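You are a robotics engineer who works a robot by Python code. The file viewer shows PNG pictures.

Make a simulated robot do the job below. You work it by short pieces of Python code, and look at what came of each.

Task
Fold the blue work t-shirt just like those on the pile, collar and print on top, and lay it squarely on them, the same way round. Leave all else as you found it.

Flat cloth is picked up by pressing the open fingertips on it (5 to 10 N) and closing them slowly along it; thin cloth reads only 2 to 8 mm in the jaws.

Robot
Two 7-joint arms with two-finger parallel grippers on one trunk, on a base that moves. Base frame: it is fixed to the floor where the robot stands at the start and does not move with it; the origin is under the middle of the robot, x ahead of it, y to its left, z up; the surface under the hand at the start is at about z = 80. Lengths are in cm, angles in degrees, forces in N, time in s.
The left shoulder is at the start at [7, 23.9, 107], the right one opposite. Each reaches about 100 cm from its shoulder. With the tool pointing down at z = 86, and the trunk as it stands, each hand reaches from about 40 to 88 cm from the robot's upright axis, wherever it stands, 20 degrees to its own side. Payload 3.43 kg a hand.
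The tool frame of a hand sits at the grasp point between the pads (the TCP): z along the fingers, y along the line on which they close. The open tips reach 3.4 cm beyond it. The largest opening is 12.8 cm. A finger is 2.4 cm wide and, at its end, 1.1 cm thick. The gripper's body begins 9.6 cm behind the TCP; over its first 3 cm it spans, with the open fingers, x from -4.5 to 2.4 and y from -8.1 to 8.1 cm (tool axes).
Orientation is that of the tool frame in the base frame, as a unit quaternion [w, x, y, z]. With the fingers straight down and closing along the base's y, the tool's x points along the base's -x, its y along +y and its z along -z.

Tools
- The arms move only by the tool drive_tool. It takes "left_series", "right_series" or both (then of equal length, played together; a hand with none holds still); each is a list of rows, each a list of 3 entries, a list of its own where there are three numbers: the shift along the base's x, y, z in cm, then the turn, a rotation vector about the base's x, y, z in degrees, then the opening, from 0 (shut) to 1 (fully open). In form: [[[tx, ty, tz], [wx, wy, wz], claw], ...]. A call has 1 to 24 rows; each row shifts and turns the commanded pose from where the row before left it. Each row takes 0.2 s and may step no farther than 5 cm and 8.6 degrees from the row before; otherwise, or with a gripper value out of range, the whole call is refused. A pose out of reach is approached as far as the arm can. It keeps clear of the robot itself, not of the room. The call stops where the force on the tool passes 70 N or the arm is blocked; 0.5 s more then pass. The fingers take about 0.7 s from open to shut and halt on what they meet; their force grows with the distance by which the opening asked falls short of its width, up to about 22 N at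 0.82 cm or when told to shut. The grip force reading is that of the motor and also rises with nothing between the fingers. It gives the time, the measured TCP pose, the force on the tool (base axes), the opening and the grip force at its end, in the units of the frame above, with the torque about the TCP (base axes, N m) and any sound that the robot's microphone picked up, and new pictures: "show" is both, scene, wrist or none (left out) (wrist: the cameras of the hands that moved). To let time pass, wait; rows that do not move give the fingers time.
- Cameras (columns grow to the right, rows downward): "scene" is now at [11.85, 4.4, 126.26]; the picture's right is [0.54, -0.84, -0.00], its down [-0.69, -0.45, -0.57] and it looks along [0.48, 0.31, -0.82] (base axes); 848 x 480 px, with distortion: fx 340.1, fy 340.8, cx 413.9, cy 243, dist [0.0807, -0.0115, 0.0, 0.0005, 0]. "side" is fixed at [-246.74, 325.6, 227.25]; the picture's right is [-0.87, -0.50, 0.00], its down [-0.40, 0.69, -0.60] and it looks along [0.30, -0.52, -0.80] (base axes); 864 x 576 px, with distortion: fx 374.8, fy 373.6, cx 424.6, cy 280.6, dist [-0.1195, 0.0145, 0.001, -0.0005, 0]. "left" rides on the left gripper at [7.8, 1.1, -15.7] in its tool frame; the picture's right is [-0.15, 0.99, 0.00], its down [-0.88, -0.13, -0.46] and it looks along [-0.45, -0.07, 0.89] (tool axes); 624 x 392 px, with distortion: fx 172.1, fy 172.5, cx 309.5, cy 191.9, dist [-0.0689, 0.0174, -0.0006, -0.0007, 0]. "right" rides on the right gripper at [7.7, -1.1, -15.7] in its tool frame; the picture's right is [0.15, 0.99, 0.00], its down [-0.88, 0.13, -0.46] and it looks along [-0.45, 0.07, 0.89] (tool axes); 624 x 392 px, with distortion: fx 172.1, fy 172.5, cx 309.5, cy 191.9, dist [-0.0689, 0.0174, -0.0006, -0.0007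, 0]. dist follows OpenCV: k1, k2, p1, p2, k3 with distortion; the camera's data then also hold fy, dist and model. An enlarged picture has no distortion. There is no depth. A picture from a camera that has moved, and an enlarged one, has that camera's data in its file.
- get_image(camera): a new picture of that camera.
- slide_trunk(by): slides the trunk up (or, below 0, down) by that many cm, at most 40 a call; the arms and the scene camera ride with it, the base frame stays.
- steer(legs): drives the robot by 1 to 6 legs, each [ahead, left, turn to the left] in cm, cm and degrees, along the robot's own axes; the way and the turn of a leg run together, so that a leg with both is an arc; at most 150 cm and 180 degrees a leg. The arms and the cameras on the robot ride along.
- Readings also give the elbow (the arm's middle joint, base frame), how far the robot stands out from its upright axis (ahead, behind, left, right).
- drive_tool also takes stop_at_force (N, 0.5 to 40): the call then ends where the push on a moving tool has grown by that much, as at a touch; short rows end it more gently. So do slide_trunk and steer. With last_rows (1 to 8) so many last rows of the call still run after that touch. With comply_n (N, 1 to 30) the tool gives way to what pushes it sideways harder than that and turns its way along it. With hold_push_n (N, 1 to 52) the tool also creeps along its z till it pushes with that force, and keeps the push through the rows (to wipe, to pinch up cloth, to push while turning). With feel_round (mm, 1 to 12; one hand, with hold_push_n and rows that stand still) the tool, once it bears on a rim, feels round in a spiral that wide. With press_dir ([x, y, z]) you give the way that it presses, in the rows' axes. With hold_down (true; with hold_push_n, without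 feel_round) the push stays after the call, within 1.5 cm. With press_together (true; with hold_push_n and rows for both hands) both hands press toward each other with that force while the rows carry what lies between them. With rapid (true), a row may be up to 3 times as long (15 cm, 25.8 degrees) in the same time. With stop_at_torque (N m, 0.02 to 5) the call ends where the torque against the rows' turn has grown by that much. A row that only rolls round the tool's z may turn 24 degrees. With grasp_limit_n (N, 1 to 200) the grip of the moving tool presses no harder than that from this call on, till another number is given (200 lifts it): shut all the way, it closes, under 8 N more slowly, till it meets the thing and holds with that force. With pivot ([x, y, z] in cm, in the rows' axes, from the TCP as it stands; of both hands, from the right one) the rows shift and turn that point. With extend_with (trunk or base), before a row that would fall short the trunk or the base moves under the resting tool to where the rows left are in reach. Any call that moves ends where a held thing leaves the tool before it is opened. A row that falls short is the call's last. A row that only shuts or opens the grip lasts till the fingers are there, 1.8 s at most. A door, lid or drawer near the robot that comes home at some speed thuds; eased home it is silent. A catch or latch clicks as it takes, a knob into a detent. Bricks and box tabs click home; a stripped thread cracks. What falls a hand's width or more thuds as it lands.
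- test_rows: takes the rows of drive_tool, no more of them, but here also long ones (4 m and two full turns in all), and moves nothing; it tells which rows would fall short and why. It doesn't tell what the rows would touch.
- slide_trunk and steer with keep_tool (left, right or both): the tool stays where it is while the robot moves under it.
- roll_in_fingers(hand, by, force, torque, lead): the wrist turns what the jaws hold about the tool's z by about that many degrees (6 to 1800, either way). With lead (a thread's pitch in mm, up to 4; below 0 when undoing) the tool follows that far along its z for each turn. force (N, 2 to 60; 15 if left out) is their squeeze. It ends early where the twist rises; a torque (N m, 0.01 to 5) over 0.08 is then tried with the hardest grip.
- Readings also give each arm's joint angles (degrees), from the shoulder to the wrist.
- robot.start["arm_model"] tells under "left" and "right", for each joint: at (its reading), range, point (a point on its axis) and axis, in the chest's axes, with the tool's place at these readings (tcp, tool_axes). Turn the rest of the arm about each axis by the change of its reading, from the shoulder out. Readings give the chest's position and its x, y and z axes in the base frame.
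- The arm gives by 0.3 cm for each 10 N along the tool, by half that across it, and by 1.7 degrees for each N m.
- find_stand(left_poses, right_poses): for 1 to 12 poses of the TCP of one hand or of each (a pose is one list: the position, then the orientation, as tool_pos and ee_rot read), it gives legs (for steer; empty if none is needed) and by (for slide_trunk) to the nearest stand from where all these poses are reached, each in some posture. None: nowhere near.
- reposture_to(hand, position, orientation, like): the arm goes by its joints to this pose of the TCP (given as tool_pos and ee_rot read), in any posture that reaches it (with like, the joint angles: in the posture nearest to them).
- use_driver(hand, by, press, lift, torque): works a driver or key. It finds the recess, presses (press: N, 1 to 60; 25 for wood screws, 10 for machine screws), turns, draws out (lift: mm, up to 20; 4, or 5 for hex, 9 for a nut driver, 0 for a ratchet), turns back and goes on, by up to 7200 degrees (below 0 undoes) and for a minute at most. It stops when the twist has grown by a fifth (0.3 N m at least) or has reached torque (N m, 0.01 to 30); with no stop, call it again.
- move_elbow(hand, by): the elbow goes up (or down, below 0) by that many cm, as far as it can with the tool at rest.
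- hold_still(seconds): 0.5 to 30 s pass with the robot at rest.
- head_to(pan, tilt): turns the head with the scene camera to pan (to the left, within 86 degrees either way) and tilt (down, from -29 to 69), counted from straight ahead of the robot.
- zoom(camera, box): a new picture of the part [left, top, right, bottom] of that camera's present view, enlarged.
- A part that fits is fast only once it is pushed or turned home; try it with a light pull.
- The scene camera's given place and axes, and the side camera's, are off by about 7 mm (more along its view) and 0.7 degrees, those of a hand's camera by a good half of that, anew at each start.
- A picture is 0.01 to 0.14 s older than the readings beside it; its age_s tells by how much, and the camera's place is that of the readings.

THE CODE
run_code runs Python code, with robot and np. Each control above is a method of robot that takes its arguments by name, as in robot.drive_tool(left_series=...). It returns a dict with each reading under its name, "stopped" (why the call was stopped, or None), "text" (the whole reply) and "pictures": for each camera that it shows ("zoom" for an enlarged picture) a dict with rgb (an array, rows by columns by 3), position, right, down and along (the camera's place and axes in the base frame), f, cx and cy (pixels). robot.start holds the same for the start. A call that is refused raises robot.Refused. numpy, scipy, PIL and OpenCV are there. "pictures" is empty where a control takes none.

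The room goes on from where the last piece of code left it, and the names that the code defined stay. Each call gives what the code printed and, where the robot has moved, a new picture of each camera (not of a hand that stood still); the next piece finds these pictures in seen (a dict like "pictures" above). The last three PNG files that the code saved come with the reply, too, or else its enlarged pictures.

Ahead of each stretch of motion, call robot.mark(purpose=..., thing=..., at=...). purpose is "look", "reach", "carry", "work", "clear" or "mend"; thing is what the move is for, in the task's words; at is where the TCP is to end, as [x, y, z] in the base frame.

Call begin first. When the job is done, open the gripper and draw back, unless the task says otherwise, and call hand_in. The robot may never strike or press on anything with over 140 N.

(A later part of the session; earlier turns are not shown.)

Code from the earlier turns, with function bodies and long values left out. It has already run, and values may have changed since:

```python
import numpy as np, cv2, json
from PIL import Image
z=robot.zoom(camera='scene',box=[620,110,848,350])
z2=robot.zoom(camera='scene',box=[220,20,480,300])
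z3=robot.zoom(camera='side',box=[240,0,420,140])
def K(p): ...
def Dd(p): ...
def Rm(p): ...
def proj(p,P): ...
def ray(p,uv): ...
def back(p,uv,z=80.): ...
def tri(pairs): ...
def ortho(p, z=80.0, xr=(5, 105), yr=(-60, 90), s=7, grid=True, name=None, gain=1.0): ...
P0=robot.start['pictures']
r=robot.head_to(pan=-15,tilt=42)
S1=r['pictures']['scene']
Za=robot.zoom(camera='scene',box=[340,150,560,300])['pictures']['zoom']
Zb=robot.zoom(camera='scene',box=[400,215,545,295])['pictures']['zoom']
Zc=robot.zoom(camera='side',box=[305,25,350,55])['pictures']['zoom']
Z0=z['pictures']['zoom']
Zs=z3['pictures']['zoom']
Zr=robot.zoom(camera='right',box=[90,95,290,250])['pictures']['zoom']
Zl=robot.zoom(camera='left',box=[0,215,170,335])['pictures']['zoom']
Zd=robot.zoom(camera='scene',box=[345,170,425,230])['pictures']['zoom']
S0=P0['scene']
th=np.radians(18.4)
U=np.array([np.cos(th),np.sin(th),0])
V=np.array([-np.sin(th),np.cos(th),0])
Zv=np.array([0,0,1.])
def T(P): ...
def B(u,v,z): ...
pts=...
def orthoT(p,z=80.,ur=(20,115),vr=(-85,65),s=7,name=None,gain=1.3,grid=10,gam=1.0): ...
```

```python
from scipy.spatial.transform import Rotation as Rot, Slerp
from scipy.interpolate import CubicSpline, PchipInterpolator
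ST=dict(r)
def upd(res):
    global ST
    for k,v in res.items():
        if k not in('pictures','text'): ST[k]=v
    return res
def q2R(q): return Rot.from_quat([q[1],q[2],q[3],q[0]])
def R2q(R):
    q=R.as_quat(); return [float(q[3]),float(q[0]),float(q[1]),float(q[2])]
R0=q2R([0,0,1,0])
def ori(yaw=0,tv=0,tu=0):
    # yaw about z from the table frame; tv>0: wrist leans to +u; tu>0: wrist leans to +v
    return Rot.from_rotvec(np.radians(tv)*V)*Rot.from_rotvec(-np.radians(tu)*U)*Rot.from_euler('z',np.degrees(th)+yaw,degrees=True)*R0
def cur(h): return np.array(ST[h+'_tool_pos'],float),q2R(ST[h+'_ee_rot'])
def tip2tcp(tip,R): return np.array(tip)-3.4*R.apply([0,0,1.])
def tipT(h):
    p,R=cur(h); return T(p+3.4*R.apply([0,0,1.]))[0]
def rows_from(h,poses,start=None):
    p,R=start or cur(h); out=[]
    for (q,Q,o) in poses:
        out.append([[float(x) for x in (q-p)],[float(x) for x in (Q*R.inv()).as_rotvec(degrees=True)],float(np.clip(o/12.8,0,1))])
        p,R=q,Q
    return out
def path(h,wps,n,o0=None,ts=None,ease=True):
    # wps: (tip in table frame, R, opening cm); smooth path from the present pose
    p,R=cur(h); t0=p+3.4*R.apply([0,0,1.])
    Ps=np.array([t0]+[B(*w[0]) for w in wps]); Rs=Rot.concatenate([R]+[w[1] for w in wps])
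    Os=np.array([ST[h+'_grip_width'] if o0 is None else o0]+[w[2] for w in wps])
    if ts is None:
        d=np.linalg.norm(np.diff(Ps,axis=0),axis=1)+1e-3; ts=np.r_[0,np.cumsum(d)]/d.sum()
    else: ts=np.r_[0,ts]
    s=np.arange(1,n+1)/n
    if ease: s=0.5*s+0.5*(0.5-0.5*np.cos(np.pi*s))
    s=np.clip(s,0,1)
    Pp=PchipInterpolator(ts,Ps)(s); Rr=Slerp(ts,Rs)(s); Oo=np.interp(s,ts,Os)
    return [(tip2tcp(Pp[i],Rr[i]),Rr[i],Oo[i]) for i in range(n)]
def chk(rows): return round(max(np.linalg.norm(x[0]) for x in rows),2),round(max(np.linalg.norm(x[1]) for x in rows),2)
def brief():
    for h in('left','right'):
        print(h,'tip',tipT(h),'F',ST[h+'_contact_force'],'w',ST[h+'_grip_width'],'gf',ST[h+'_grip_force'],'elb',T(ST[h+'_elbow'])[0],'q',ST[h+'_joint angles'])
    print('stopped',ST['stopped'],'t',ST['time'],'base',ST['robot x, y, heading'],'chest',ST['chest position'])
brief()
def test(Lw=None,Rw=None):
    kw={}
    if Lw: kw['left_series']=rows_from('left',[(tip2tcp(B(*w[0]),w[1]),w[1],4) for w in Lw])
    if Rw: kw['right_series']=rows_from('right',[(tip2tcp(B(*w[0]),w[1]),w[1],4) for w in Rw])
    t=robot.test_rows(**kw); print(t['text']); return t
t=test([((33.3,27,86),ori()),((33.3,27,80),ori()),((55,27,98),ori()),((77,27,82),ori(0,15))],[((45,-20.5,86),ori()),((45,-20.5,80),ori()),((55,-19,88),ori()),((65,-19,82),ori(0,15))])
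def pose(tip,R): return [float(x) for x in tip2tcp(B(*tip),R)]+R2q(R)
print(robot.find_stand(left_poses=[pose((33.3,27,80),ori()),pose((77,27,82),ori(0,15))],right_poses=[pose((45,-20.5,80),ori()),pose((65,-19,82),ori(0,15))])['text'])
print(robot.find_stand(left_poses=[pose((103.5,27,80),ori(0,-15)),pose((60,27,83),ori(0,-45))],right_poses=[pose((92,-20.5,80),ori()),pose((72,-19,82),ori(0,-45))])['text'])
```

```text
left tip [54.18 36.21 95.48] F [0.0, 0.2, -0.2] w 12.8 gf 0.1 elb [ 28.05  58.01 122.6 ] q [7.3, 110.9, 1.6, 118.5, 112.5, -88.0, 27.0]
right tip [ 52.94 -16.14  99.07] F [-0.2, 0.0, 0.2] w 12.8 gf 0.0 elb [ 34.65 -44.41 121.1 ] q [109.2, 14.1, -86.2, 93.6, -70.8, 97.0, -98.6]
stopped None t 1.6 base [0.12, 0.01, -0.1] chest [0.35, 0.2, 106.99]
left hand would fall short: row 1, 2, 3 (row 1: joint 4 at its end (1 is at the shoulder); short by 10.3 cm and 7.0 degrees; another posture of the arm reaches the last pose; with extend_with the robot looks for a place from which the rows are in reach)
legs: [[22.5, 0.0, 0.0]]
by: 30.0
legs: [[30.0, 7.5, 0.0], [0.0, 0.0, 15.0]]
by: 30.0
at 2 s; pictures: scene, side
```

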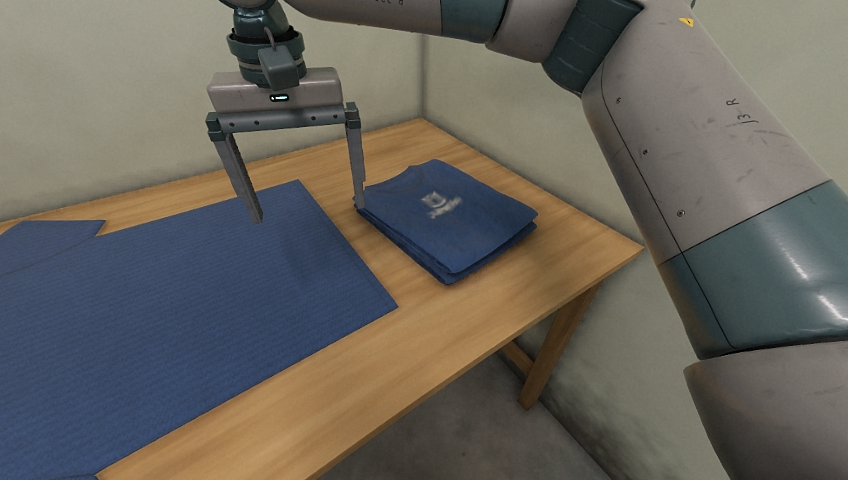

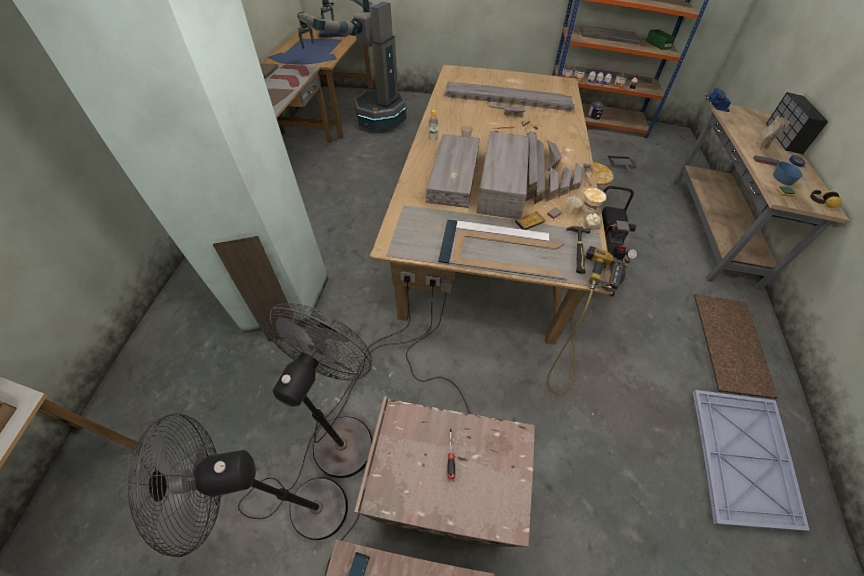

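```python
from scipy.optimize import least_squares
AM=robot.start['arm_model']
def rotm(a,t):
    a=np.array(a); a=a/np.linalg.norm(a); Kx=np.array([[0,-a[2],a[1]],[a[2],0,-a[0]],[-a[1],a[0],0]])
    return np.eye(3)+np.sin(t)*Kx+(1-np.cos(t))*Kx@Kx
def fk(h,q):
    m=AM[h]; R=np.eye(3); t=np.zeros(3); pts=[]; axs=[]
    for i in range(7):
        p=np.array(m['point'][i]); pts.append(R@p+t); axs.append(R@np.array(m['axis'][i]))
        Ri=rotm(m['axis'][i],np.radians(q[i]-m['at'][i])); ti=p-Ri@p
        t=R@ti+t; R=R@Ri
    return R@np.array(m['tcp'])+t, R@np.array(m['tool_axes']).T, np.array(pts), np.array(axs)
def chest(stand):
    u,v,hd,zc=stand  # hd relative to the table frame
    Rc=Rot.from_euler('z',np.degrees(th)+hd,degrees=True).as_matrix()
    return B(u,v,zc)+Rc@np.array([.23,.19,0]),Rc
def ik(h,stand,tip,R,q0,wm=0.0,iters=60):
    c,Rc=chest(stand); pt=Rc.T@(tip2tcp(B(*tip),R)-c); Rt=Rc.T@R.as_matrix()
    rg=np.array(AM[h]['range']); q0=np.clip(np.array(q0,float),rg[:,0]+1.1,rg[:,1]-1.1)
    def f(q):
        p,Rq,_,_=fk(h,q)
        mg=np.minimum(q-rg[:,0],rg[:,1]-q)
        return np.r_[(p-pt),Rot.from_matrix(Rq@Rt.T).as_rotvec(degrees=True)*.5,0.004*(q-q0),0.02*np.maximum(0,15-mg)]
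    s=least_squares(f,q0,bounds=(rg[:,0]+1,rg[:,1]-1),max_nfev=iters)
    e=f(s.x); p,Rq,pts,_=fk(h,s.x)
    mg=np.minimum(s.x-rg[:,0],rg[:,1]-s.x)
    return s.x,np.linalg.norm(e[:6]),mg,T(c+(Rc@pts.T).T)
def track(h,stand,wps,q0,n=4,verbose=True):
    q=np.array(q0,float); out=[]; prev=None
    for w in wps:
        if prev is None: seq=[w]
        else:
            sl=Slerp([0,1],Rot.concatenate([prev[1],w[1]]))
            seq=[(np.array(prev[0])*(1-a)+np.array(w[0])*a,sl(a)) for a in np.arange(1,n+1)/n]
        for s in seq: q,e,mg,pts=ik(h,stand,s[0],s[1],q)
        prev=w; out.append((e,mg.min()))
        if verbose: print(' ',h[0],np.round(w[0],1),'err %.2f'%e,'marg %.0f j%d'%(mg.min(),mg.argmin()+1),q.round(0),'elb',pts[3].round(0))
    return q,out
qL=ST['left_joint angles']; qR=ST['right_joint angles']
for stand in [(0,0,-18.4,127),(0,0,0,127),(8,0,0,130),(15,0,0,135),(20,0,0,135)]:
    print(stand)
    track('left',stand,[((45,33,105),ori()),((33.3,27,80),ori()),((55,27,98),ori()),((77,27,82),ori(0,15)),((103,27,80),ori(0,-15))],qL)
    track('right',stand,[((53,-16,105),ori()),((45,-20.5,80),ori()),((65,-19,82),ori(0,15)),((92,-20.5,80),ori(0,0))],qR)
```

```text
(0, 0, -18.4, 127)
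  l [ 45  33 105] err 0.01 marg 4 j4 [ 15. 112. -21. 140. 101. -71.  59.] elb [ 26.  59. 142.]
  l [33.3 27.  80. ] err 2.68 marg 1 j4 [-14.  74. -28. 143.  49. -79.  77.] elb [ 27.  59. 114.]
  l [55 27 98] err 0.00 marg 12 j6 [  41.   73.  -36.  126.   83. -103.   64.] elb [ 38.  55. 118.]
  l [77 27 82] err 0.00 marg 17 j6 [ 62.  41. -59.  48.  72. -98.  20.] elb [ 52.  36. 113.]
  l [103  27  80] err 6.63 marg 8 j4 [ 70.  26. -56.  10.  61. -55.   1.] elb [ 55.  24. 116.]
  r [ 53 -16 105] err 0.00 marg 27 j6 [  98.   15.  -93.   99.  -83.   88. -114.] elb [ 36. -45. 133.]
  r [ 45.  -20.5  80. ] err 0.00 marg 35 j4 [  78.   22. -107.  109. -108.   74. -108.] elb [ 32. -50. 117.]
  r [ 65 -19  82] err 0.02 marg 13 j7 [  76.   -9.  -98.   30.  -87.   90. -159.] elb [ 41. -28. 117.]
  r [ 92.  -20.5  80. ] err 14.69 marg 1 j7 [  76.  -16.  -98.   10.  -91.   59. -171.] elb [ 41. -23. 117.]
(0, 0, 0, 127)
  l [ 45  33 105] err 0.00 marg 15 j2 [-35. 132.  24. 129. 108. -56.  55.] elb [ 26.  55. 150.]
  l [33.3 27.  80. ] err 4.83 marg 1 j1 [-65. 146.  10. 141.  41. -32. 117.] elb [ 41.  47. 139.]
  l [55 27 98] err 0.01 marg 7 j2 [-59. 140.  40. 113. 104. -56.  58.] elb [ 37.  50. 143.]
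  l [77 27 82] err 19.11 marg 1 j1 [-65. 146.  29.  88. 126. -42.  28.] elb [ 41.  47. 140.]
  l [103  27  80] err 30.90 marg 1 j2 [-65. 146.  29.  83. 107. -20.  38.] elb [ 41.  47. 140.]
  r [ 53 -16 105] err 0.00 marg 26 j6 [  98.   38.  -93.  115.  -83.   89. -103.] elb [ 42. -48. 132.]
  r [ 45.  -20.5  80. ] err 0.00 marg 21 j4 [  75.   45. -107.  123. -114.   74.  -97.] elb [ 38. -52. 118.]
  r [ 65 -19  82] err 0.00 marg 30 j6 [  77.   24.  -98.   66.  -85.   85. -139.] elb [ 46. -39. 118.]
  r [ 92.  -20.5  80. ] err 8.46 marg 1 j7 [  76.    2.  -94.   11.  -89.   65. -171.] elb [ 49. -22. 117.]
(8, 0, 0, 130)
  l [ 45  33 105] err 0.14 marg 1 j4 [-33. 126.  20. 143.  96. -56.  68.] elb [ 32.  58. 151.]
  l [33.3 27.  80. ] err 9.41 marg 1 j1 [-65. 146.   1. 143.  28. -26. 125.] elb [ 48.  48. 142.]
  l [55 27 98] err 0.01 marg 9 j2 [-57. 138.  35. 127.  92. -51.  73.] elb [ 44.  51. 146.]
  l [77 27 82] err 16.27 marg 1 j1 [-65. 146.  26.  95. 124. -39.  32.] elb [ 49.  47. 143.]
  l [103  27  80] err 27.02 marg 1 j2 [-65. 146.  26.  87. 102. -19.  44.] elb [ 49.  47. 143.]
  r [ 53 -16 105] err 0.00 marg 14 j4 [ 96.  41. -94. 130. -86.  87. -91.] elb [ 49. -50. 133.]
  r [ 45.  -20.5  80. ] err 0.00 marg 12 j4 [  69.   46. -110.  132. -126.   75.  -87.] elb [ 44. -53. 117.]
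  r [ 65 -19  82] err 0.00 marg 35 j6 [  75.   31. -100.   84.  -89.   80. -127.] elb [ 52. -43. 120.]
  r [ 92.  -20.5  80. ] err 2.97 marg 1 j7 [  73.    2.  -95.   11.  -88.   69. -171.] elb [ 56. -22. 118.]
(15, 0, 0, 135)
  l [ 45  33 105] err 5.15 marg 1 j4 [-42. 118.  21. 143.  91. -60.  66.] elb [ 38.  61. 149.]
  l [33.3 27.  80. ] err 1.13 marg 1 j4 [-15.  52. -42. 143.  23. -93.  62.] elb [ 17.  56. 107.]
  l [55 27 98] err 0.01 marg 6 j4 [  49.   56.  -61.  138.   71. -101.   74.] elb [ 43.  58. 119.]
  l [77 27 82] err 0.00 marg 21 j6 [ 56.  30. -68.  66.  70. -94.  33.] elb [ 55.  43. 114.]
  l [103  27  80] err 2.42 marg 8 j4 [ 66.   6. -64.  10.  62. -53.   4.] elb [ 62.  26. 119.]
  r [ 53 -16 105] err 0.01 marg 2 j4 [ 89.  41. -96. 142. -95.  86. -79.] elb [ 56. -50. 134.]
  r [ 45.  -20.5  80. ] err 0.00 marg 9 j4 [  59.   45. -115.  135. -140.   76.  -79.] elb [ 49. -52. 118.]
  r [ 65 -19  82] err 0.00 marg 41 j6 [  70.   35. -104.   95.  -95.   74. -119.] elb [ 57. -46. 122.]
  r [ 92.  -20.5  80. ] err 0.01 marg 13 j7 [  70.   11.  -97.   30.  -91.   68. -159.] elb [ 62. -29. 120.]
(20, 0, 0, 135)
  l [ 45  33 105] err 8.65 marg 1 j4 [-39. 109.  20. 143.  94. -66.  59.] elb [ 39.  64. 145.]
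  l [33.3 27.  80. ] err 2.63 marg 1 j4 [-23.  54. -45. 143.  16. -88.  63.] elb [ 19.  57. 109.]
  l [55 27 98] err 1.30 marg 1 j4 [  46.   58.  -60.  143.   71. -102.   77.] elb [ 46.  59. 119.]
  l [77 27 82] err 0.00 marg 20 j6 [ 52.  35. -67.  80.  70. -95.  40.] elb [ 57.  46. 113.]
  l [103  27  80] err 0.00 marg 33 j4 [ 61.  16. -66.  35.  58. -61.  18.] elb [ 64.  33. 116.]
  r [ 53 -16 105] err 3.26 marg 1 j4 [ 87.  39. -94. 143. -92.  89. -76.] elb [ 62. -48. 133.]
  r [ 45.  -20.5  80. ] err 0.01 marg 4 j4 [  44.   48. -103.  140. -147.   86.  -82.] elb [ 48. -54. 112.]
  r [ 65 -19  82] err 0.00 marg 32 j6 [  60.   39.  -91.  104. -104.   83. -114.] elb [ 58. -48. 117.]
  r [ 92.  -20.5  80. ] err 0.00 marg 28 j7 [  65.   21.  -87.   55. -105.   72. -144.] elb [ 64. -36. 118.]
at 2 s; pictures: none, as the robot has not moved
```

```python
robot.mark(purpose='reach',thing='near sleeve and hem corner of the blue t-shirt',at=list(tip2tcp(B(33.5,27,80),ori())))
r=upd(robot.slide_trunk(by=29,keep_tool='both')); brief()
r=upd(robot.head_to(pan=18,tilt=60)); S2=r['pictures']['scene']
orthoT(S2,80.2,name='t0.png')
t=test([((40,30,89),ori()),((33.3,27,84),ori()),((33.3,27,80),ori()),((42,27,91),ori()),((55,27,98),ori()),((77,27,82),ori(0,10))],[((48,-19,90),ori()),((45,-20.5,84),ori()),((45,-20.5,80),ori()),((49,-19,85),ori()),((55,-19,88),ori()),((65,-19,82),ori(0,10))])
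```

```text
left tip [54.25 36.18 95.44] F [-0.4, 0.7, 0.0] w 12.8 gf 0.0 elb [ 34.94  57.83 140.5 ] q [-38.7, 101.0, 8.3, 120.1, 81.4, -59.0, 37.0]
right tip [ 52.93 -16.1   99.01] F [0.4, -0.3, 0.6] w 12.8 gf 0.1 elb [ 36.77 -45.32 133.2 ] q [87.4, 14.2, -101.4, 99.2, -94.5, 78.6, -94.2]
stopped None t 7.1 base [0.12, 0.01, -0.1] chest [0.48, 0.26, 135.7]
left hand would fall short: row 2, 3, 4, 6 (row 2: joint 1 at its end (1 is at the shoulder); short by 7.0 cm and 0.0 degrees; another posture of the arm reaches the last pose; with extend_with the robot looks for a place from which the rows are in reach)
at 9 s; pictures: scene, side, t0.png
```

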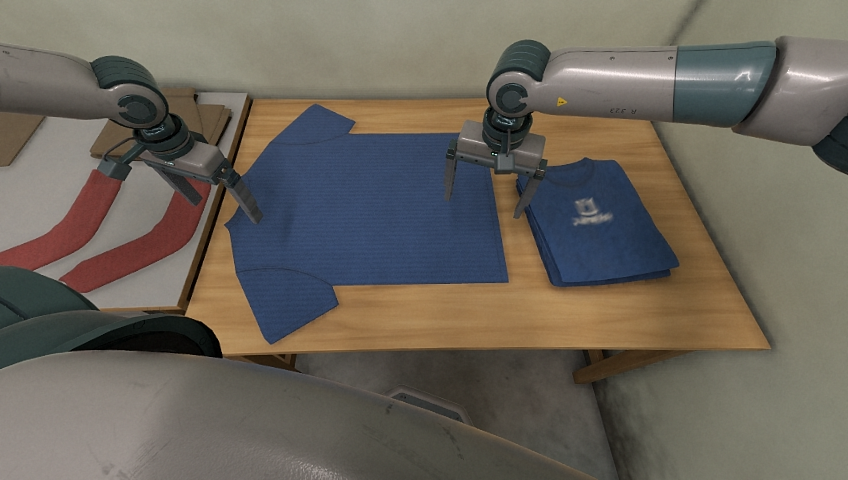

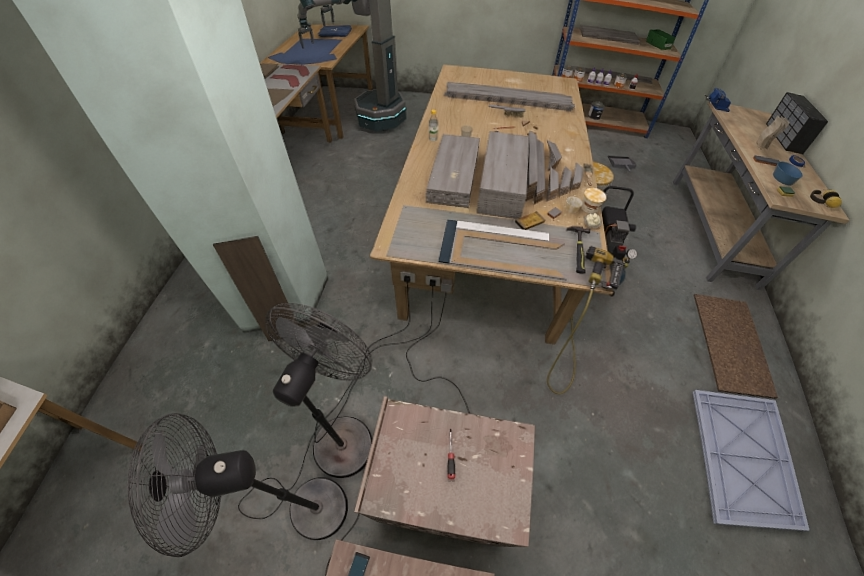

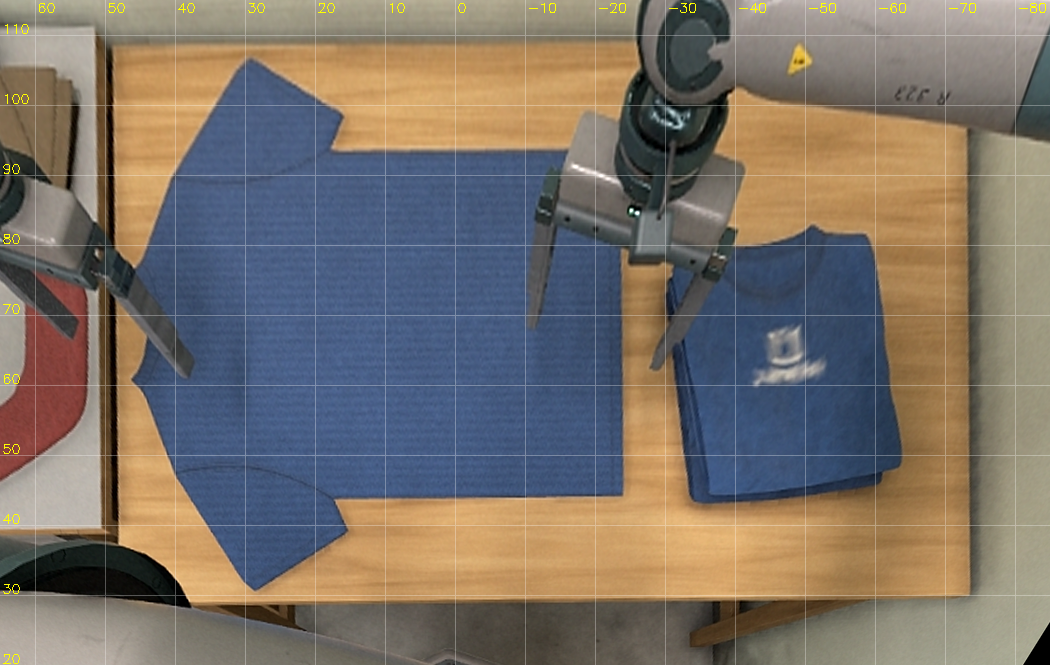

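```python
stand=(0,0,-18.5,135.7)
qL=np.array(ST['left_joint angles'])
for g in ([20,45,-70,130,50,-90,70],[45,45,-80,135,60,-90,70],[0,60,-45,130,50,-80,70]):
    q,e,mg,pts=ik('left',stand,(34.5,27,87),ori(),g)
    print(q.round(0),round(e,2),mg.round(0),pts[3])
    c,Rc=chest(stand)
    print([tuple(T(c+Rc@(lambda o:o[0]+3.4*o[1][:,2])(fk('left',qL+(q-qL)*a)))[0].round(0).tolist()) for a in np.linspace(0,1,7)])
    track('left',stand,[((33.3,27,80),ori()),((42,27,91),ori()),((55,27,98),ori()),((68,27,91),ori(0,5)),((77,27,82),ori(0,10))],q)
```

```text
[ 17.  79. -66. 143.  44. -72.  87.] 0.99 [ 83.  68.  81.   1. 120.  43.  85.] [ 31.53  58.5  125.83]
[(54.0, 36.0, 96.0), (50.0, 38.0, 94.0), (46.0, 38.0, 92.0), (43.0, 36.0, 90.0), (40.0, 34.0, 88.0), (37.0, 31.0, 87.0), (35.0, 27.0, 86.0)]
  l [33.3 27.  80. ] err 0.01 marg 7 j4 [ 11.  74. -69. 137.  34. -69.  89.] elb [ 31.  57. 121.]
  l [42 27 91] err 0.01 marg 4 j4 [ 26.  80. -59. 140.  58. -77.  79.] elb [ 33.  58. 127.]
  l [55 27 98] err 0.00 marg 21 j4 [ 41.  74. -52. 123.  75. -89.  63.] elb [ 37.  56. 127.]
  l [68 27 91] err 0.00 marg 24 j6 [ 47.  59. -55.  89.  73. -91.  43.] elb [ 44.  48. 121.]
  l [77 27 82] err 0.00 marg 29 j6 [ 55.  40. -59.  46.  70. -86.  19.] elb [ 50.  35. 117.]
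[ 34.  80. -85. 143.  43. -69.  90.] 0.98 [100.  67.  62.   1. 121.  46.  82.] [ 33.25  58.04 127.32]
[(54.0, 36.0, 96.0), (50.0, 38.0, 94.0), (46.0, 38.0, 91.0), (42.0, 36.0, 89.0), (39.0, 34.0, 88.0), (37.0, 30.0, 87.0), (35.0, 27.0, 86.0)]
  l [33.3 27.  80. ] err 0.01 marg 7 j4 [ 28.  75. -89. 137.  32. -66.  94.] elb [ 34.  57. 123.]
  l [42 27 91] err 0.01 marg 4 j4 [ 43.  81. -79. 140.  58. -73.  81.] elb [ 34.  58. 129.]
  l [55 27 98] err 0.00 marg 21 j4 [ 56.  77. -70. 123.  77. -83.  65.] elb [ 38.  56. 130.]
  l [68 27 91] err 0.00 marg 31 j6 [ 58.  61. -72.  89.  79. -84.  45.] elb [ 45.  48. 124.]
  l [77 27 82] err 0.00 marg 33 j6 [ 60.  41. -73.  46.  80. -82.  21.] elb [ 51.  36. 120.]
[ -5.  76. -41. 143.  45. -77.  81.] 0.99 [ 61.  71. 106.   1. 119.  38.  91.] [ 28.5   58.95 123.07]
[(54.0, 36.0, 96.0), (50.0, 37.0, 94.0), (46.0, 37.0, 92.0), (43.0, 36.0, 90.0), (40.0, 34.0, 88.0), (37.0, 31.0, 87.0), (35.0, 27.0, 86.0)]
  l [33.3 27.  80. ] err 0.01 marg 7 j4 [ -9.  70. -45. 137.  35. -74.  81.] elb [ 26.  58. 119.]
  l [42 27 91] err 0.01 marg 4 j4 [  6.  76. -36. 140.  58. -82.  75.] elb [ 31.  58. 124.]
  l [55 27 98] err 0.00 marg 18 j6 [ 26.  69. -31. 123.  72. -97.  61.] elb [ 36.  55. 122.]
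  l [68 27 91] err 0.00 marg 16 j6 [ 39.  54. -39.  89.  66. -99.  40.] elb [ 43.  46. 116.]
  l [77 27 82] err 0.00 marg 24 j6 [ 51.  37. -45.  46.  59. -91.  17.] elb [ 49.  34. 115.]
at 9 s; pictures: none, as the robot has not moved
```

```python
R=ori()
r=upd(robot.reposture_to(hand='left',position=[float(x) for x in tip2tcp(B(38,27.5,87),R)],orientation=R2q(R),like=[27,79,-75,139,50,-72,84])); brief()
Lr=rows_from('left',path('left',[((34,27,82.5),ori(),4.6)],9))
Rr=rows_from('right',path('right',[((45.2,-20.4,82.5),ori(),4.6)],9))
print(chk(Lr),chk(Rr)); t=robot.test_rows(left_series=Lr,right_series=Rr); print(t['text'])
if 'short' not in t['text']:
    r=upd(robot.drive_tool(left_series=Lr,right_series=Rr,show='both')); brief(); PP=r['pictures']
    a=orthoT(PP['left'],80.2,ur=(24,48),vr=(12,42),s=18); b=orthoT(PP['right'],80.2,ur=(36,60),vr=(-35,-5),s=18)
    Image.fromarray(np.hstack([a,b])).save('t0.png')
```

```text
left tip [38.   27.48 86.98] F [-0.2, 0.9, -0.3] w 12.8 gf 0.0 elb [ 32.57  58.3  127.  ] q [25.4, 79.9, -71.1, 141.0, 46.9, -71.5, 85.0]
right tip [ 52.92 -16.08  99.06] F [0.5, 0.3, 0.7] w 12.8 gf 0.1 elb [ 36.8  -45.23 133.4 ] q [87.2, 14.1, -101.6, 99.0, -94.7, 78.3, -94.3]
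stopped None t 13.0 base [0.12, 0.01, -0.1] chest [0.44, 0.23, 136.07]
(np.float64(0.86), np.float64(0.02)) (np.float64(2.67), np.float64(2.62))
every row is in reach
left tip [33.96 27.   82.58] F [-0.4, 0.7, 0.1] w 4.62 gf 0.0 elb [ 31.84  57.7  123.8 ] q [18.6, 76.3, -74.8, 140.0, 35.8, -69.7, 90.1]
right tip [ 45.05 -20.44  82.58] F [0.5, 0.6, 0.6] w 4.62 gf 0.0 elb [ 32.7  -48.71 123.8 ] q [74.4, 20.2, -112.6, 103.7, -112.6, 67.5, -107.0]
stopped None t 15.9 base [0.12, 0.01, -0.1] chest [0.4, 0.19, 136.07]
at 16 s; pictures: scene, right, left, side, t0.png
```

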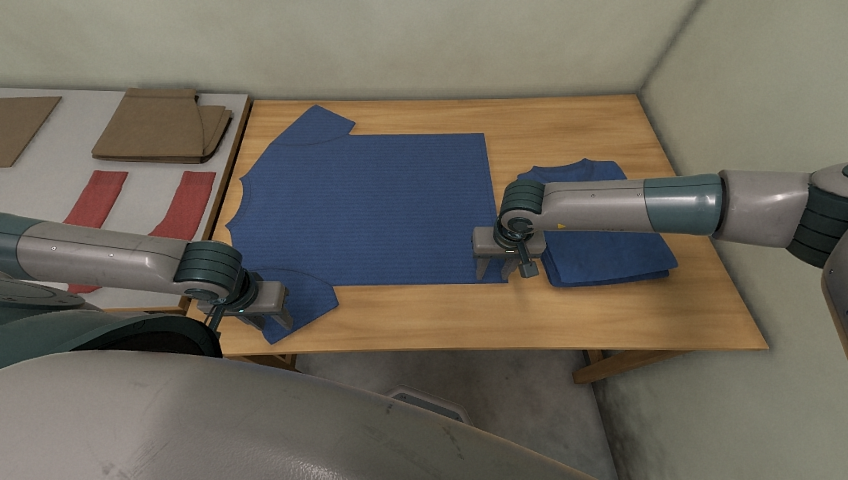

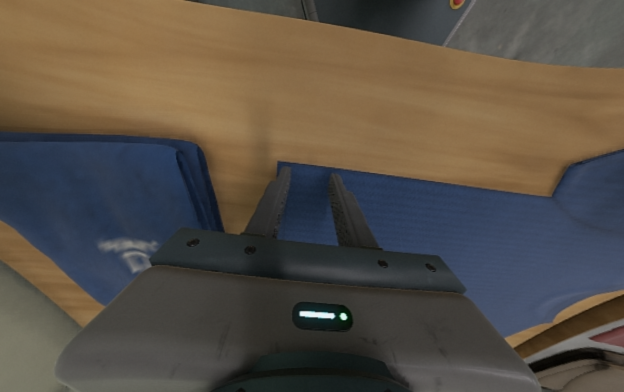

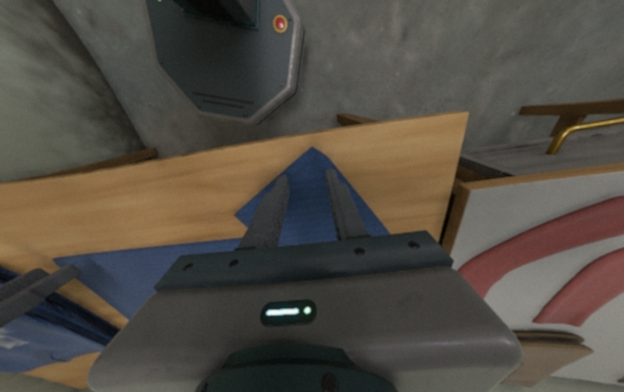

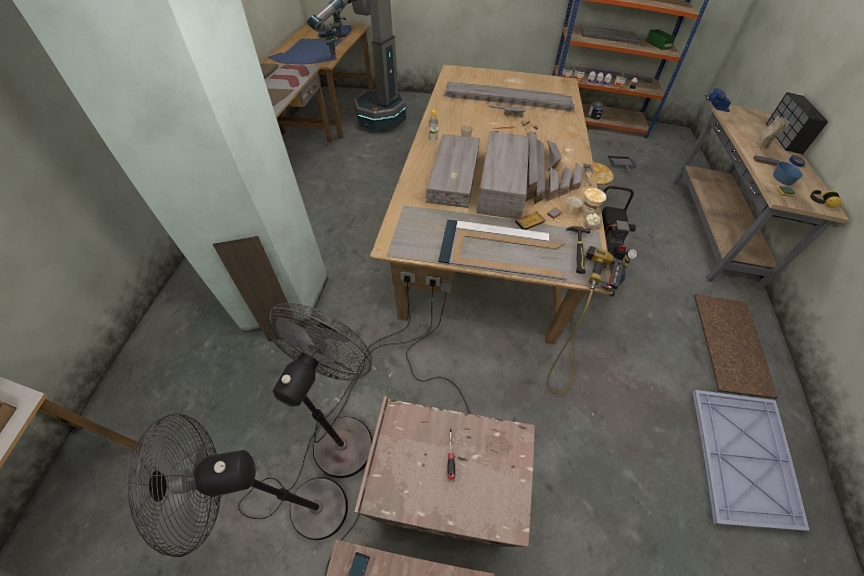

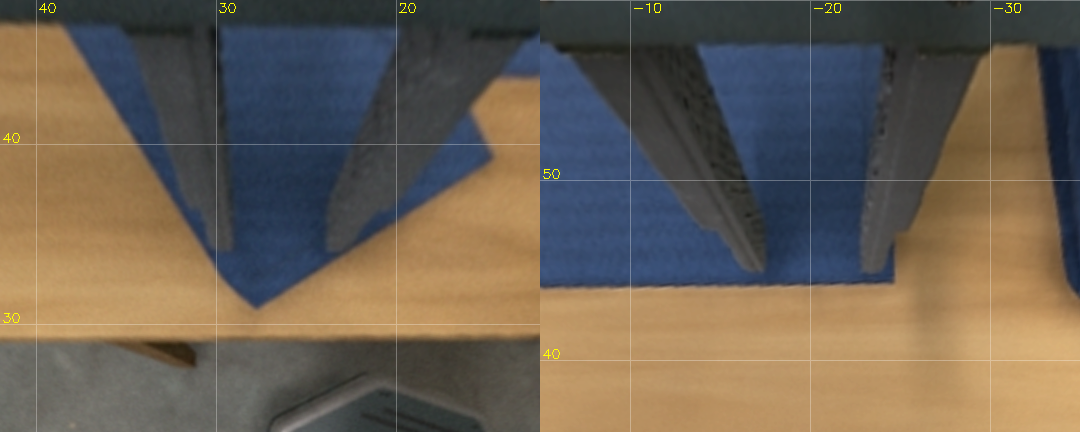

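```python
def go(Lw=None,Rw=None,n=6,show='both',ts=None,oL=None,oR=None,ease=True,test_first=True,**kw):
    a={}
    if Lw: a['left_series']=rows_from('left',path('left',Lw,n,oL,ts,ease))
    if Rw: a['right_series']=rows_from('right',path('right',Rw,n,oR,ts,ease))
    if test_first:
        t=robot.test_rows(**a)
        if 'short' in t['text']:
            print('NOT RUN',t['text']); raise RuntimeError('short')
    res=upd(robot.drive_tool(show=show,**a,**kw)); brief(); return res
def still(o,n,d=(0,0,0)): return [[[float(x) for x in d],[0,0,0],o/12.8] for _ in range(n)]
r=go([((33.5,26.8,80.8),ori(),4.6)],[((45.3,-20.9,80.8),ori(),4.6)],n=3,show='none')
r=upd(robot.drive_tool(left_series=still(4.6,3),right_series=still(4.6,3),hold_push_n=7,show='both')); brief(); print(r['text'][:300])
```

```text
left tip [33.56 26.85 80.74] F [0.3, 1.0, -0.2] w 4.62 gf 0.1 elb [ 31.71  57.32 122.5 ] q [16.9, 74.6, -75.6, 138.1, 32.8, -68.8, 90.8]
right tip [ 45.32 -20.96  80.84] F [0.0, 0.2, 1.0] w 4.62 gf 0.1 elb [ 32.25 -48.77 122.9 ] q [73.0, 20.4, -113.1, 101.4, -113.2, 65.7, -109.3]
stopped None t 16.9 base [0.12, 0.01, -0.1] chest [0.41, 0.18, 136.07]
left tip [33.53 26.81 80.21] F [-0.1, 0.1, 3.0] w 4.62 gf 0.1 elb [ 31.68  57.22 122.2 ] q [16.6, 74.1, -75.7, 137.3, 32.3, -68.4, 90.8]
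right tip [ 45.35 -20.98  80.36] F [0.3, 0.0, 0.8] w 4.62 gf 0.1 elb [ 32.32 -48.58 122.6 ] q [72.6, 20.2, -113.3, 100.8, -113.5, 65.4, -109.5]
stopped None t 18.1 base [0.12, 0.01, -0.1] chest [0.39, 0.17, 136.07]
time: 18.1
left_tool_pos: [23.33, 36.03, 83.61]
left_ee_rot: [0.003, -0.159, 0.987, -0.001]
left_contact_force: [-0.1, 0.1, 3.0]
left_mean force: [0.23, 0.66, 0.82]
left_ft_torque: [-0.05, -0.09, 0.01]
left_grip_width: 4.62
left_grip_force: 0.1
left_joint angles: [16.6, 74.1, -75.7, 137.3, 32.3, -68
at 18 s; pictures: scene, right, left, side
```

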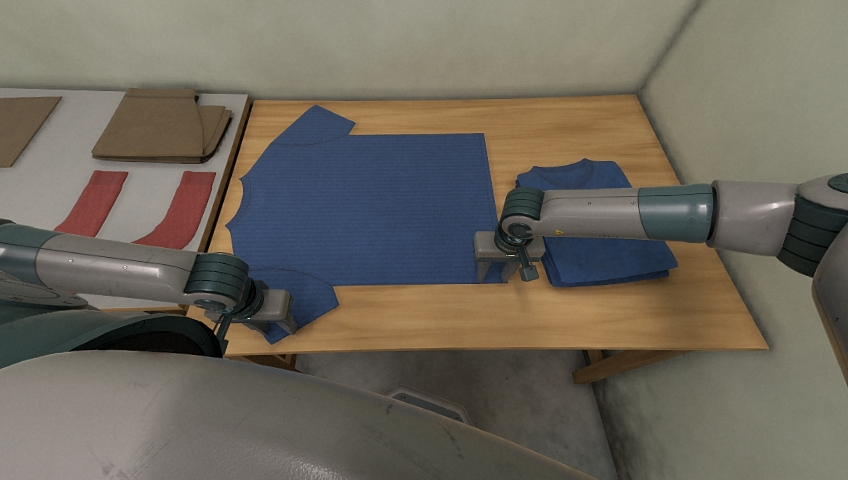

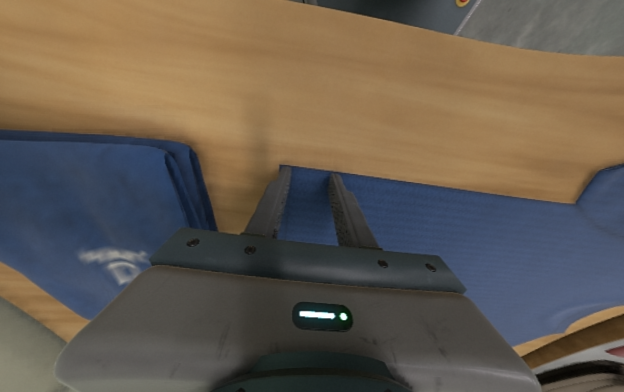

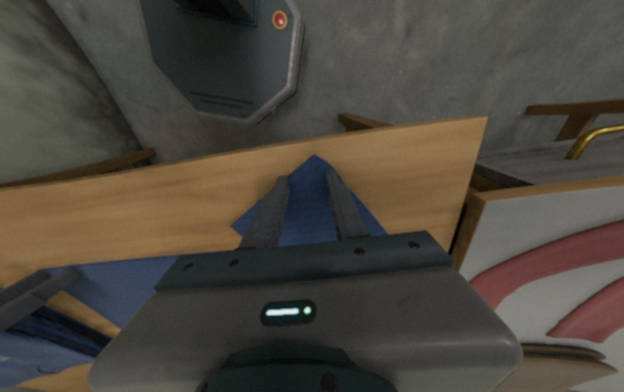

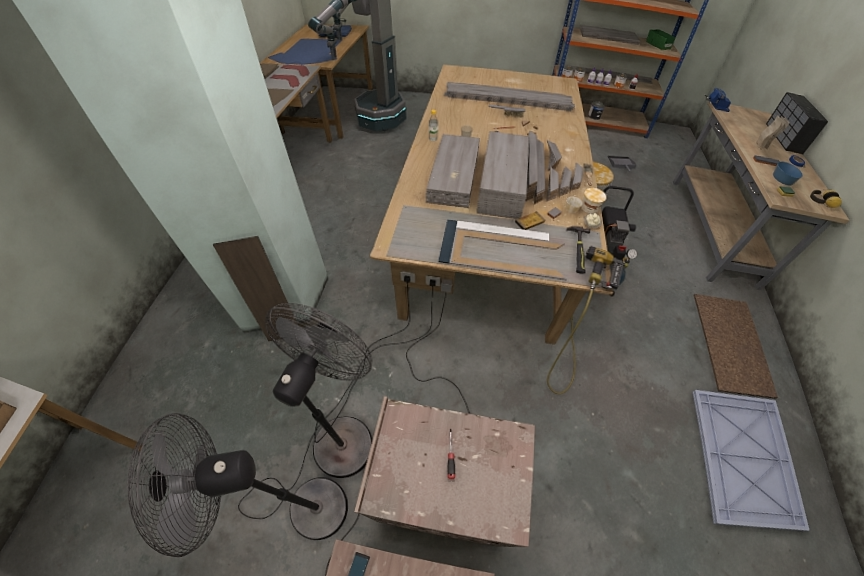

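```python
def closing(o0,n,d=(0,0,0),pre=0,post=2):
    rows=still(o0,pre)
    for i in range(1,n+1):
        rows.append([[float(x)/n for x in d],[0,0,0],o0*(1-i/n)/12.8])
    return rows+still(0,post)
r=upd(robot.drive_tool(left_series=still(4.6,5),right_series=still(4.6,5),hold_push_n=7,show='none')); brief()
if ST['left_contact_force'][2]>4.5 and ST['right_contact_force'][2]>4.5:
    r=upd(robot.drive_tool(left_series=closing(4.6,11,pre=1),right_series=closing(4.6,11,2.0*V,pre=1),hold_push_n=7,show='both')); brief()
    a=robot.zoom(camera='left',box=[250,130,370,210]); b=robot.zoom(camera='right',box=[250,130,370,210]); c=robot.zoom(camera='scene',box=[200,230,540,370])
```

```text
left tip [33.53 26.81 80.18] F [0.1, 0.0, 6.3] w 4.62 gf 0.0 elb [ 31.68  57.22 122.2 ] q [16.5, 74.1, -75.7, 137.2, 32.3, -68.2, 90.7]
right tip [ 45.36 -20.96  80.22] F [-0.3, -1.3, 7.6] w 4.62 gf 0.3 elb [ 32.35 -48.49 122.4 ] q [72.5, 20.0, -113.3, 100.5, -113.6, 65.5, -109.4]
stopped None t 19.3 base [0.12, 0.01, -0.1] chest [0.29, 0.13, 136.08]
left tip [33.55 26.73 80.18] F [0.8, 0.7, 7.9] w 0.48 gf 3.8 elb [ 31.67  57.23 122.1 ] q [16.5, 74.0, -75.5, 137.2, 32.3, -68.4, 90.7]
right tip [ 45.32 -19.11  80.21] F [1.3, -1.6, 6.9] w 0.63 gf 5.9 elb [ 32.95 -47.32 122.  ] q [72.0, 18.2, -113.1, 100.7, -114.8, 66.1, -107.0]
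stopped None t 22.3 base [0.12, 0.01, -0.1] chest [0.33, 0.12, 136.07]
at 22 s; pictures: scene, right, left, side, 031_zoom.png, 032_zoom.png, 033_zoom.png
```

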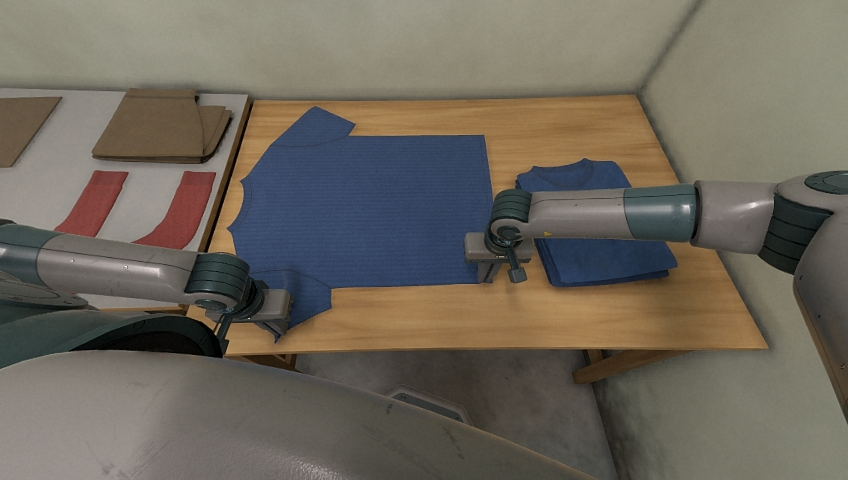

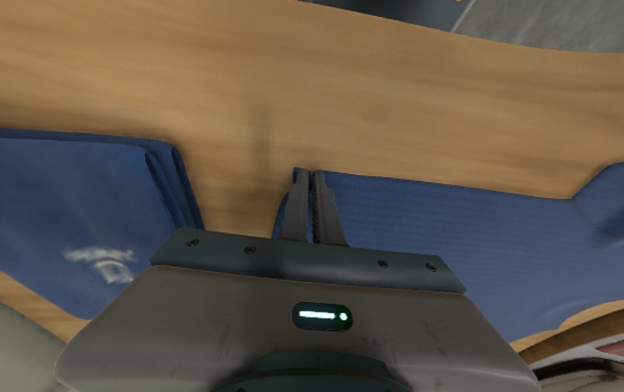

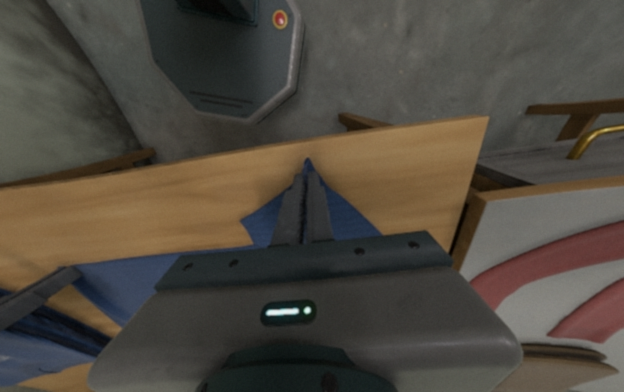

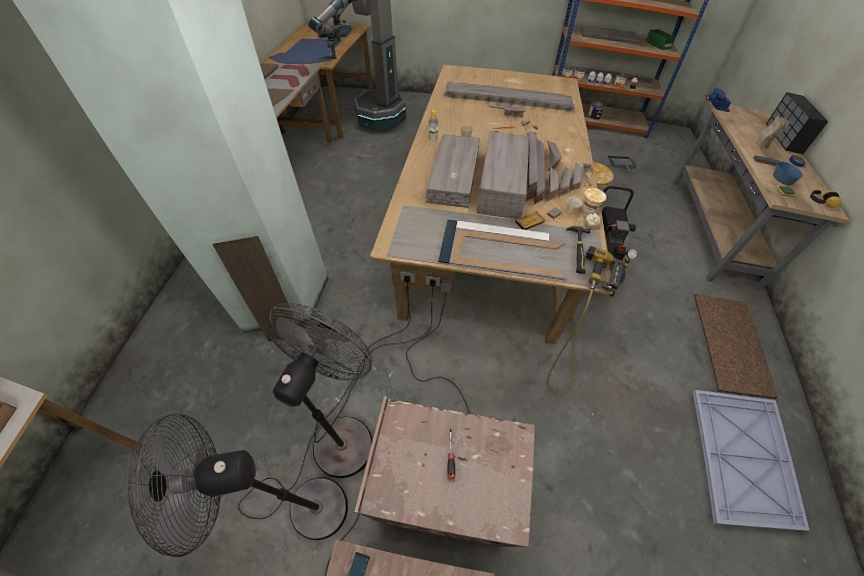

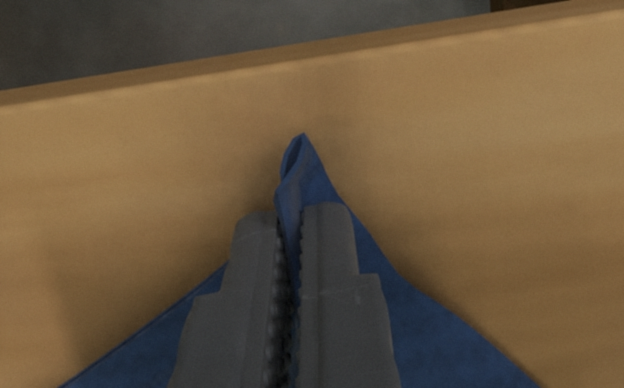

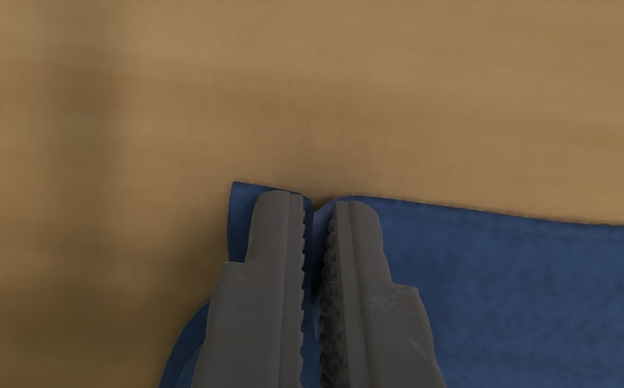

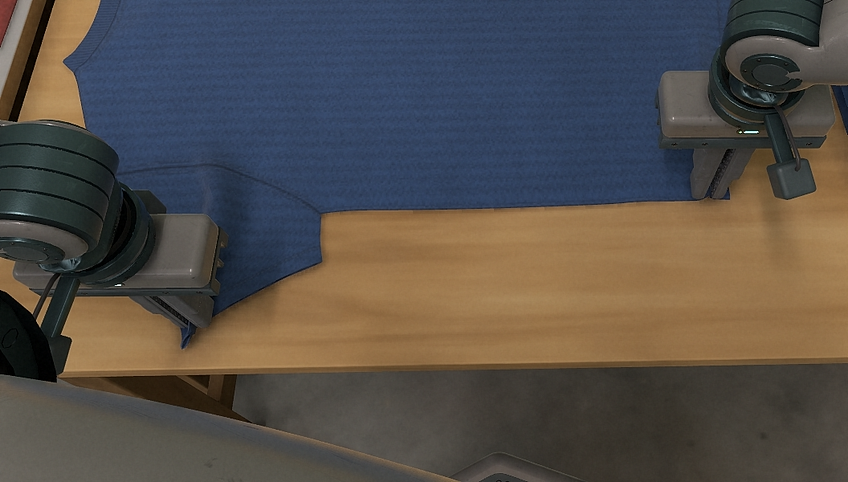

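```python
def bluemask(im):
    im=im.astype(float); return (im[...,2]>im[...,0]*1.35)&(im[...,2]>im[...,1]*1.12)
def hires(cam='scene',box=None):
    return robot.zoom(camera=cam,box=box)['pictures']['zoom']
def profile(p,z=80.3,vs=(-20,-10,0,10,20,30,38),ur=(25,112),vr=(-28,48)):
    q=dict(p); M=np.array([U,V,Zv])
    for k in ['position','right','down','along']: q[k]=M@np.array(p[k])
    im=ortho(q,z,ur,vr,10,False); m=bluemask(im)
    out={}
    for v in vs:
        col=m[:,int((vr[1]-v)*10)]; idx=np.where(col)[0]
        if len(idx): out[v]=(round(ur[1]-(idx.max()+1)/10,1),round(ur[1]-idx.min()/10,1))
    return out
def profile_u(p,z=80.3,us=(50,60,68,76,86),ur=(25,112),vr=(-29,49)):
    q=dict(p); M=np.array([U,V,Zv])
    for k in ['position','right','down','along']: q[k]=M@np.array(p[k])
    im=ortho(q,z,ur,vr,10,False); m=bluemask(im)
    out={}
    for u in us:
        row=m[int((ur[1]-u)*10)]; idx=np.where(row)[0]
        if len(idx): out[u]=(round(vr[1]-(idx.max()+1)/10,1),round(vr[1]-idx.min()/10,1))
    return out
print(profile(S2)); print(profile(seen['scene'])); print(profile_u(S2)); print(profile_u(seen['scene']))
orthoT(seen['scene'],80.3,name='t0.png',ur=(25,112),vr=(-35,55),s=10)
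```

```text
{-20: (np.float64(44.2), np.float64(81.1)), -10: (np.float64(44.1), np.float64(92.9)), 0: (np.float64(44.1), np.float64(92.9)), 10: (np.float64(44.0), np.float64(92.8)), 20: (np.float64(36.2), np.float64(100.5)), 30: (np.float64(32.0), np.float64(105.2)), 38: (np.float64(44.4), np.float64(92.7))}
{-20: (np.float64(58.3), np.float64(92.5)), -10: (np.float64(44.0), np.float64(92.5)), 0: (np.float64(43.6), np.float64(92.5)), 10: (np.float64(43.5), np.float64(92.5)), 20: (np.float64(37.1), np.float64(100.0)), 30: (np.float64(43.2), np.float64(104.8)), 38: (np.float64(47.9), np.float64(92.0))}
{50: (np.float64(-23.8), np.float64(40.8)), 60: (np.float64(-23.7), np.float64(45.2)), 68: (np.float64(-23.6), np.float64(39.8)), 76: (np.float64(-23.5), np.float64(48.0)), 86: (np.float64(-12.0), np.float64(41.2))}
{50: (np.float64(-14.4), np.float64(39.0)), 60: (np.float64(-20.9), np.float64(45.1)), 68: (np.float64(-23.3), np.float64(43.3)), 76: (np.float64(-23.3), np.float64(44.6)), 86: (np.float64(-23.3), np.float64(40.9))}
at 22 s; pictures: t0.png
```

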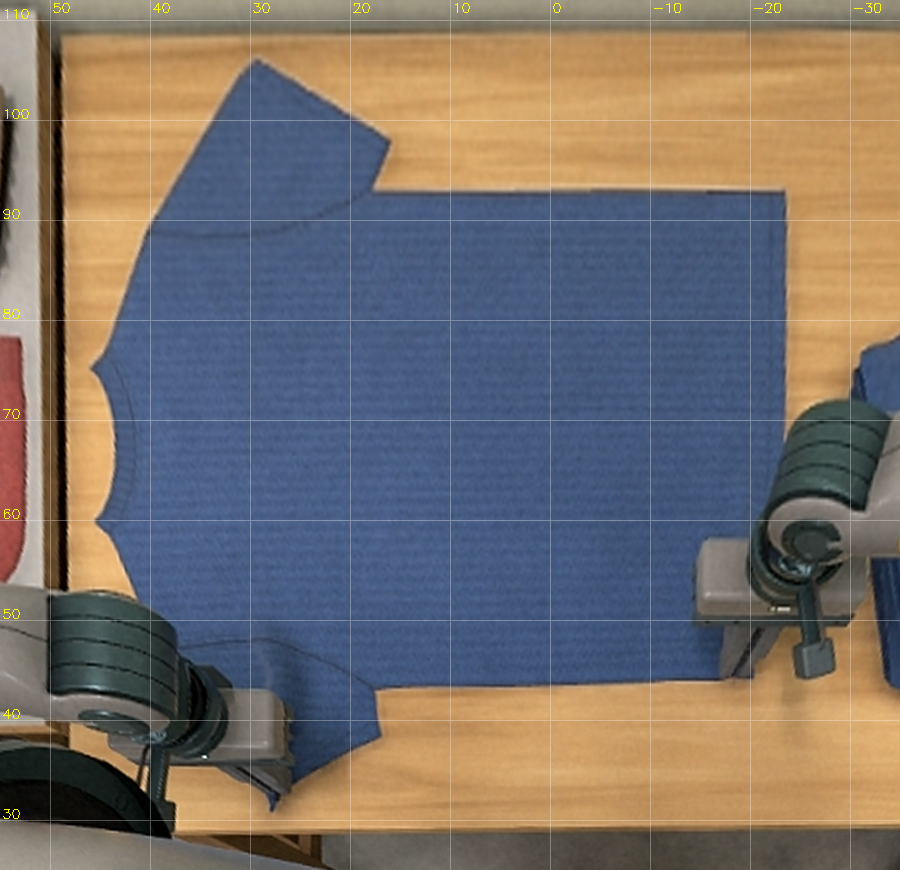

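```python
robot.mark(purpose='work',thing='near side and sleeve of the blue t-shirt, folded in',at=list(tip2tcp(B(71,27,83),ori())))
r=go([((36.5,26.8,85.2),ori(),0),((43,26.8,93),ori(0,3),0),((54,26.8,97.3),ori(0,8),0)],
     [((46.7,-19.1,82.6),ori(),0),((49.7,-19.1,86),ori(0,3),0),((54.5,-19.1,87.8),ori(0,8),0)],n=14,ts=[.22,.6,1],oL=0,oR=0)
c=robot.zoom(camera='scene',box=[180,130,560,340]); c=robot.zoom(camera='side',box=[265,15,365,82])
```

```text
left tip [54.   26.83 97.11] F [-0.2, 0.3, -0.2] w 0.48 gf 3.8 elb [ 38.36  54.79 126.6 ] q [44.9, 72.8, -56.3, 119.2, 81.2, -91.0, 61.3]
right tip [ 54.44 -18.96  87.56] F [0.1, -0.3, 0.7] w 0.59 gf 5.5 elb [ 36.87 -42.82 126.3 ] q [78.0, 11.0, -105.9, 80.5, -92.3, 75.0, -127.8]
stopped None t 25.7 base [0.12, 0.01, -0.1] chest [0.52, 0.24, 136.07]
at 26 s; pictures: scene, right, left, side, 037_zoom.png, 038_zoom.png
```

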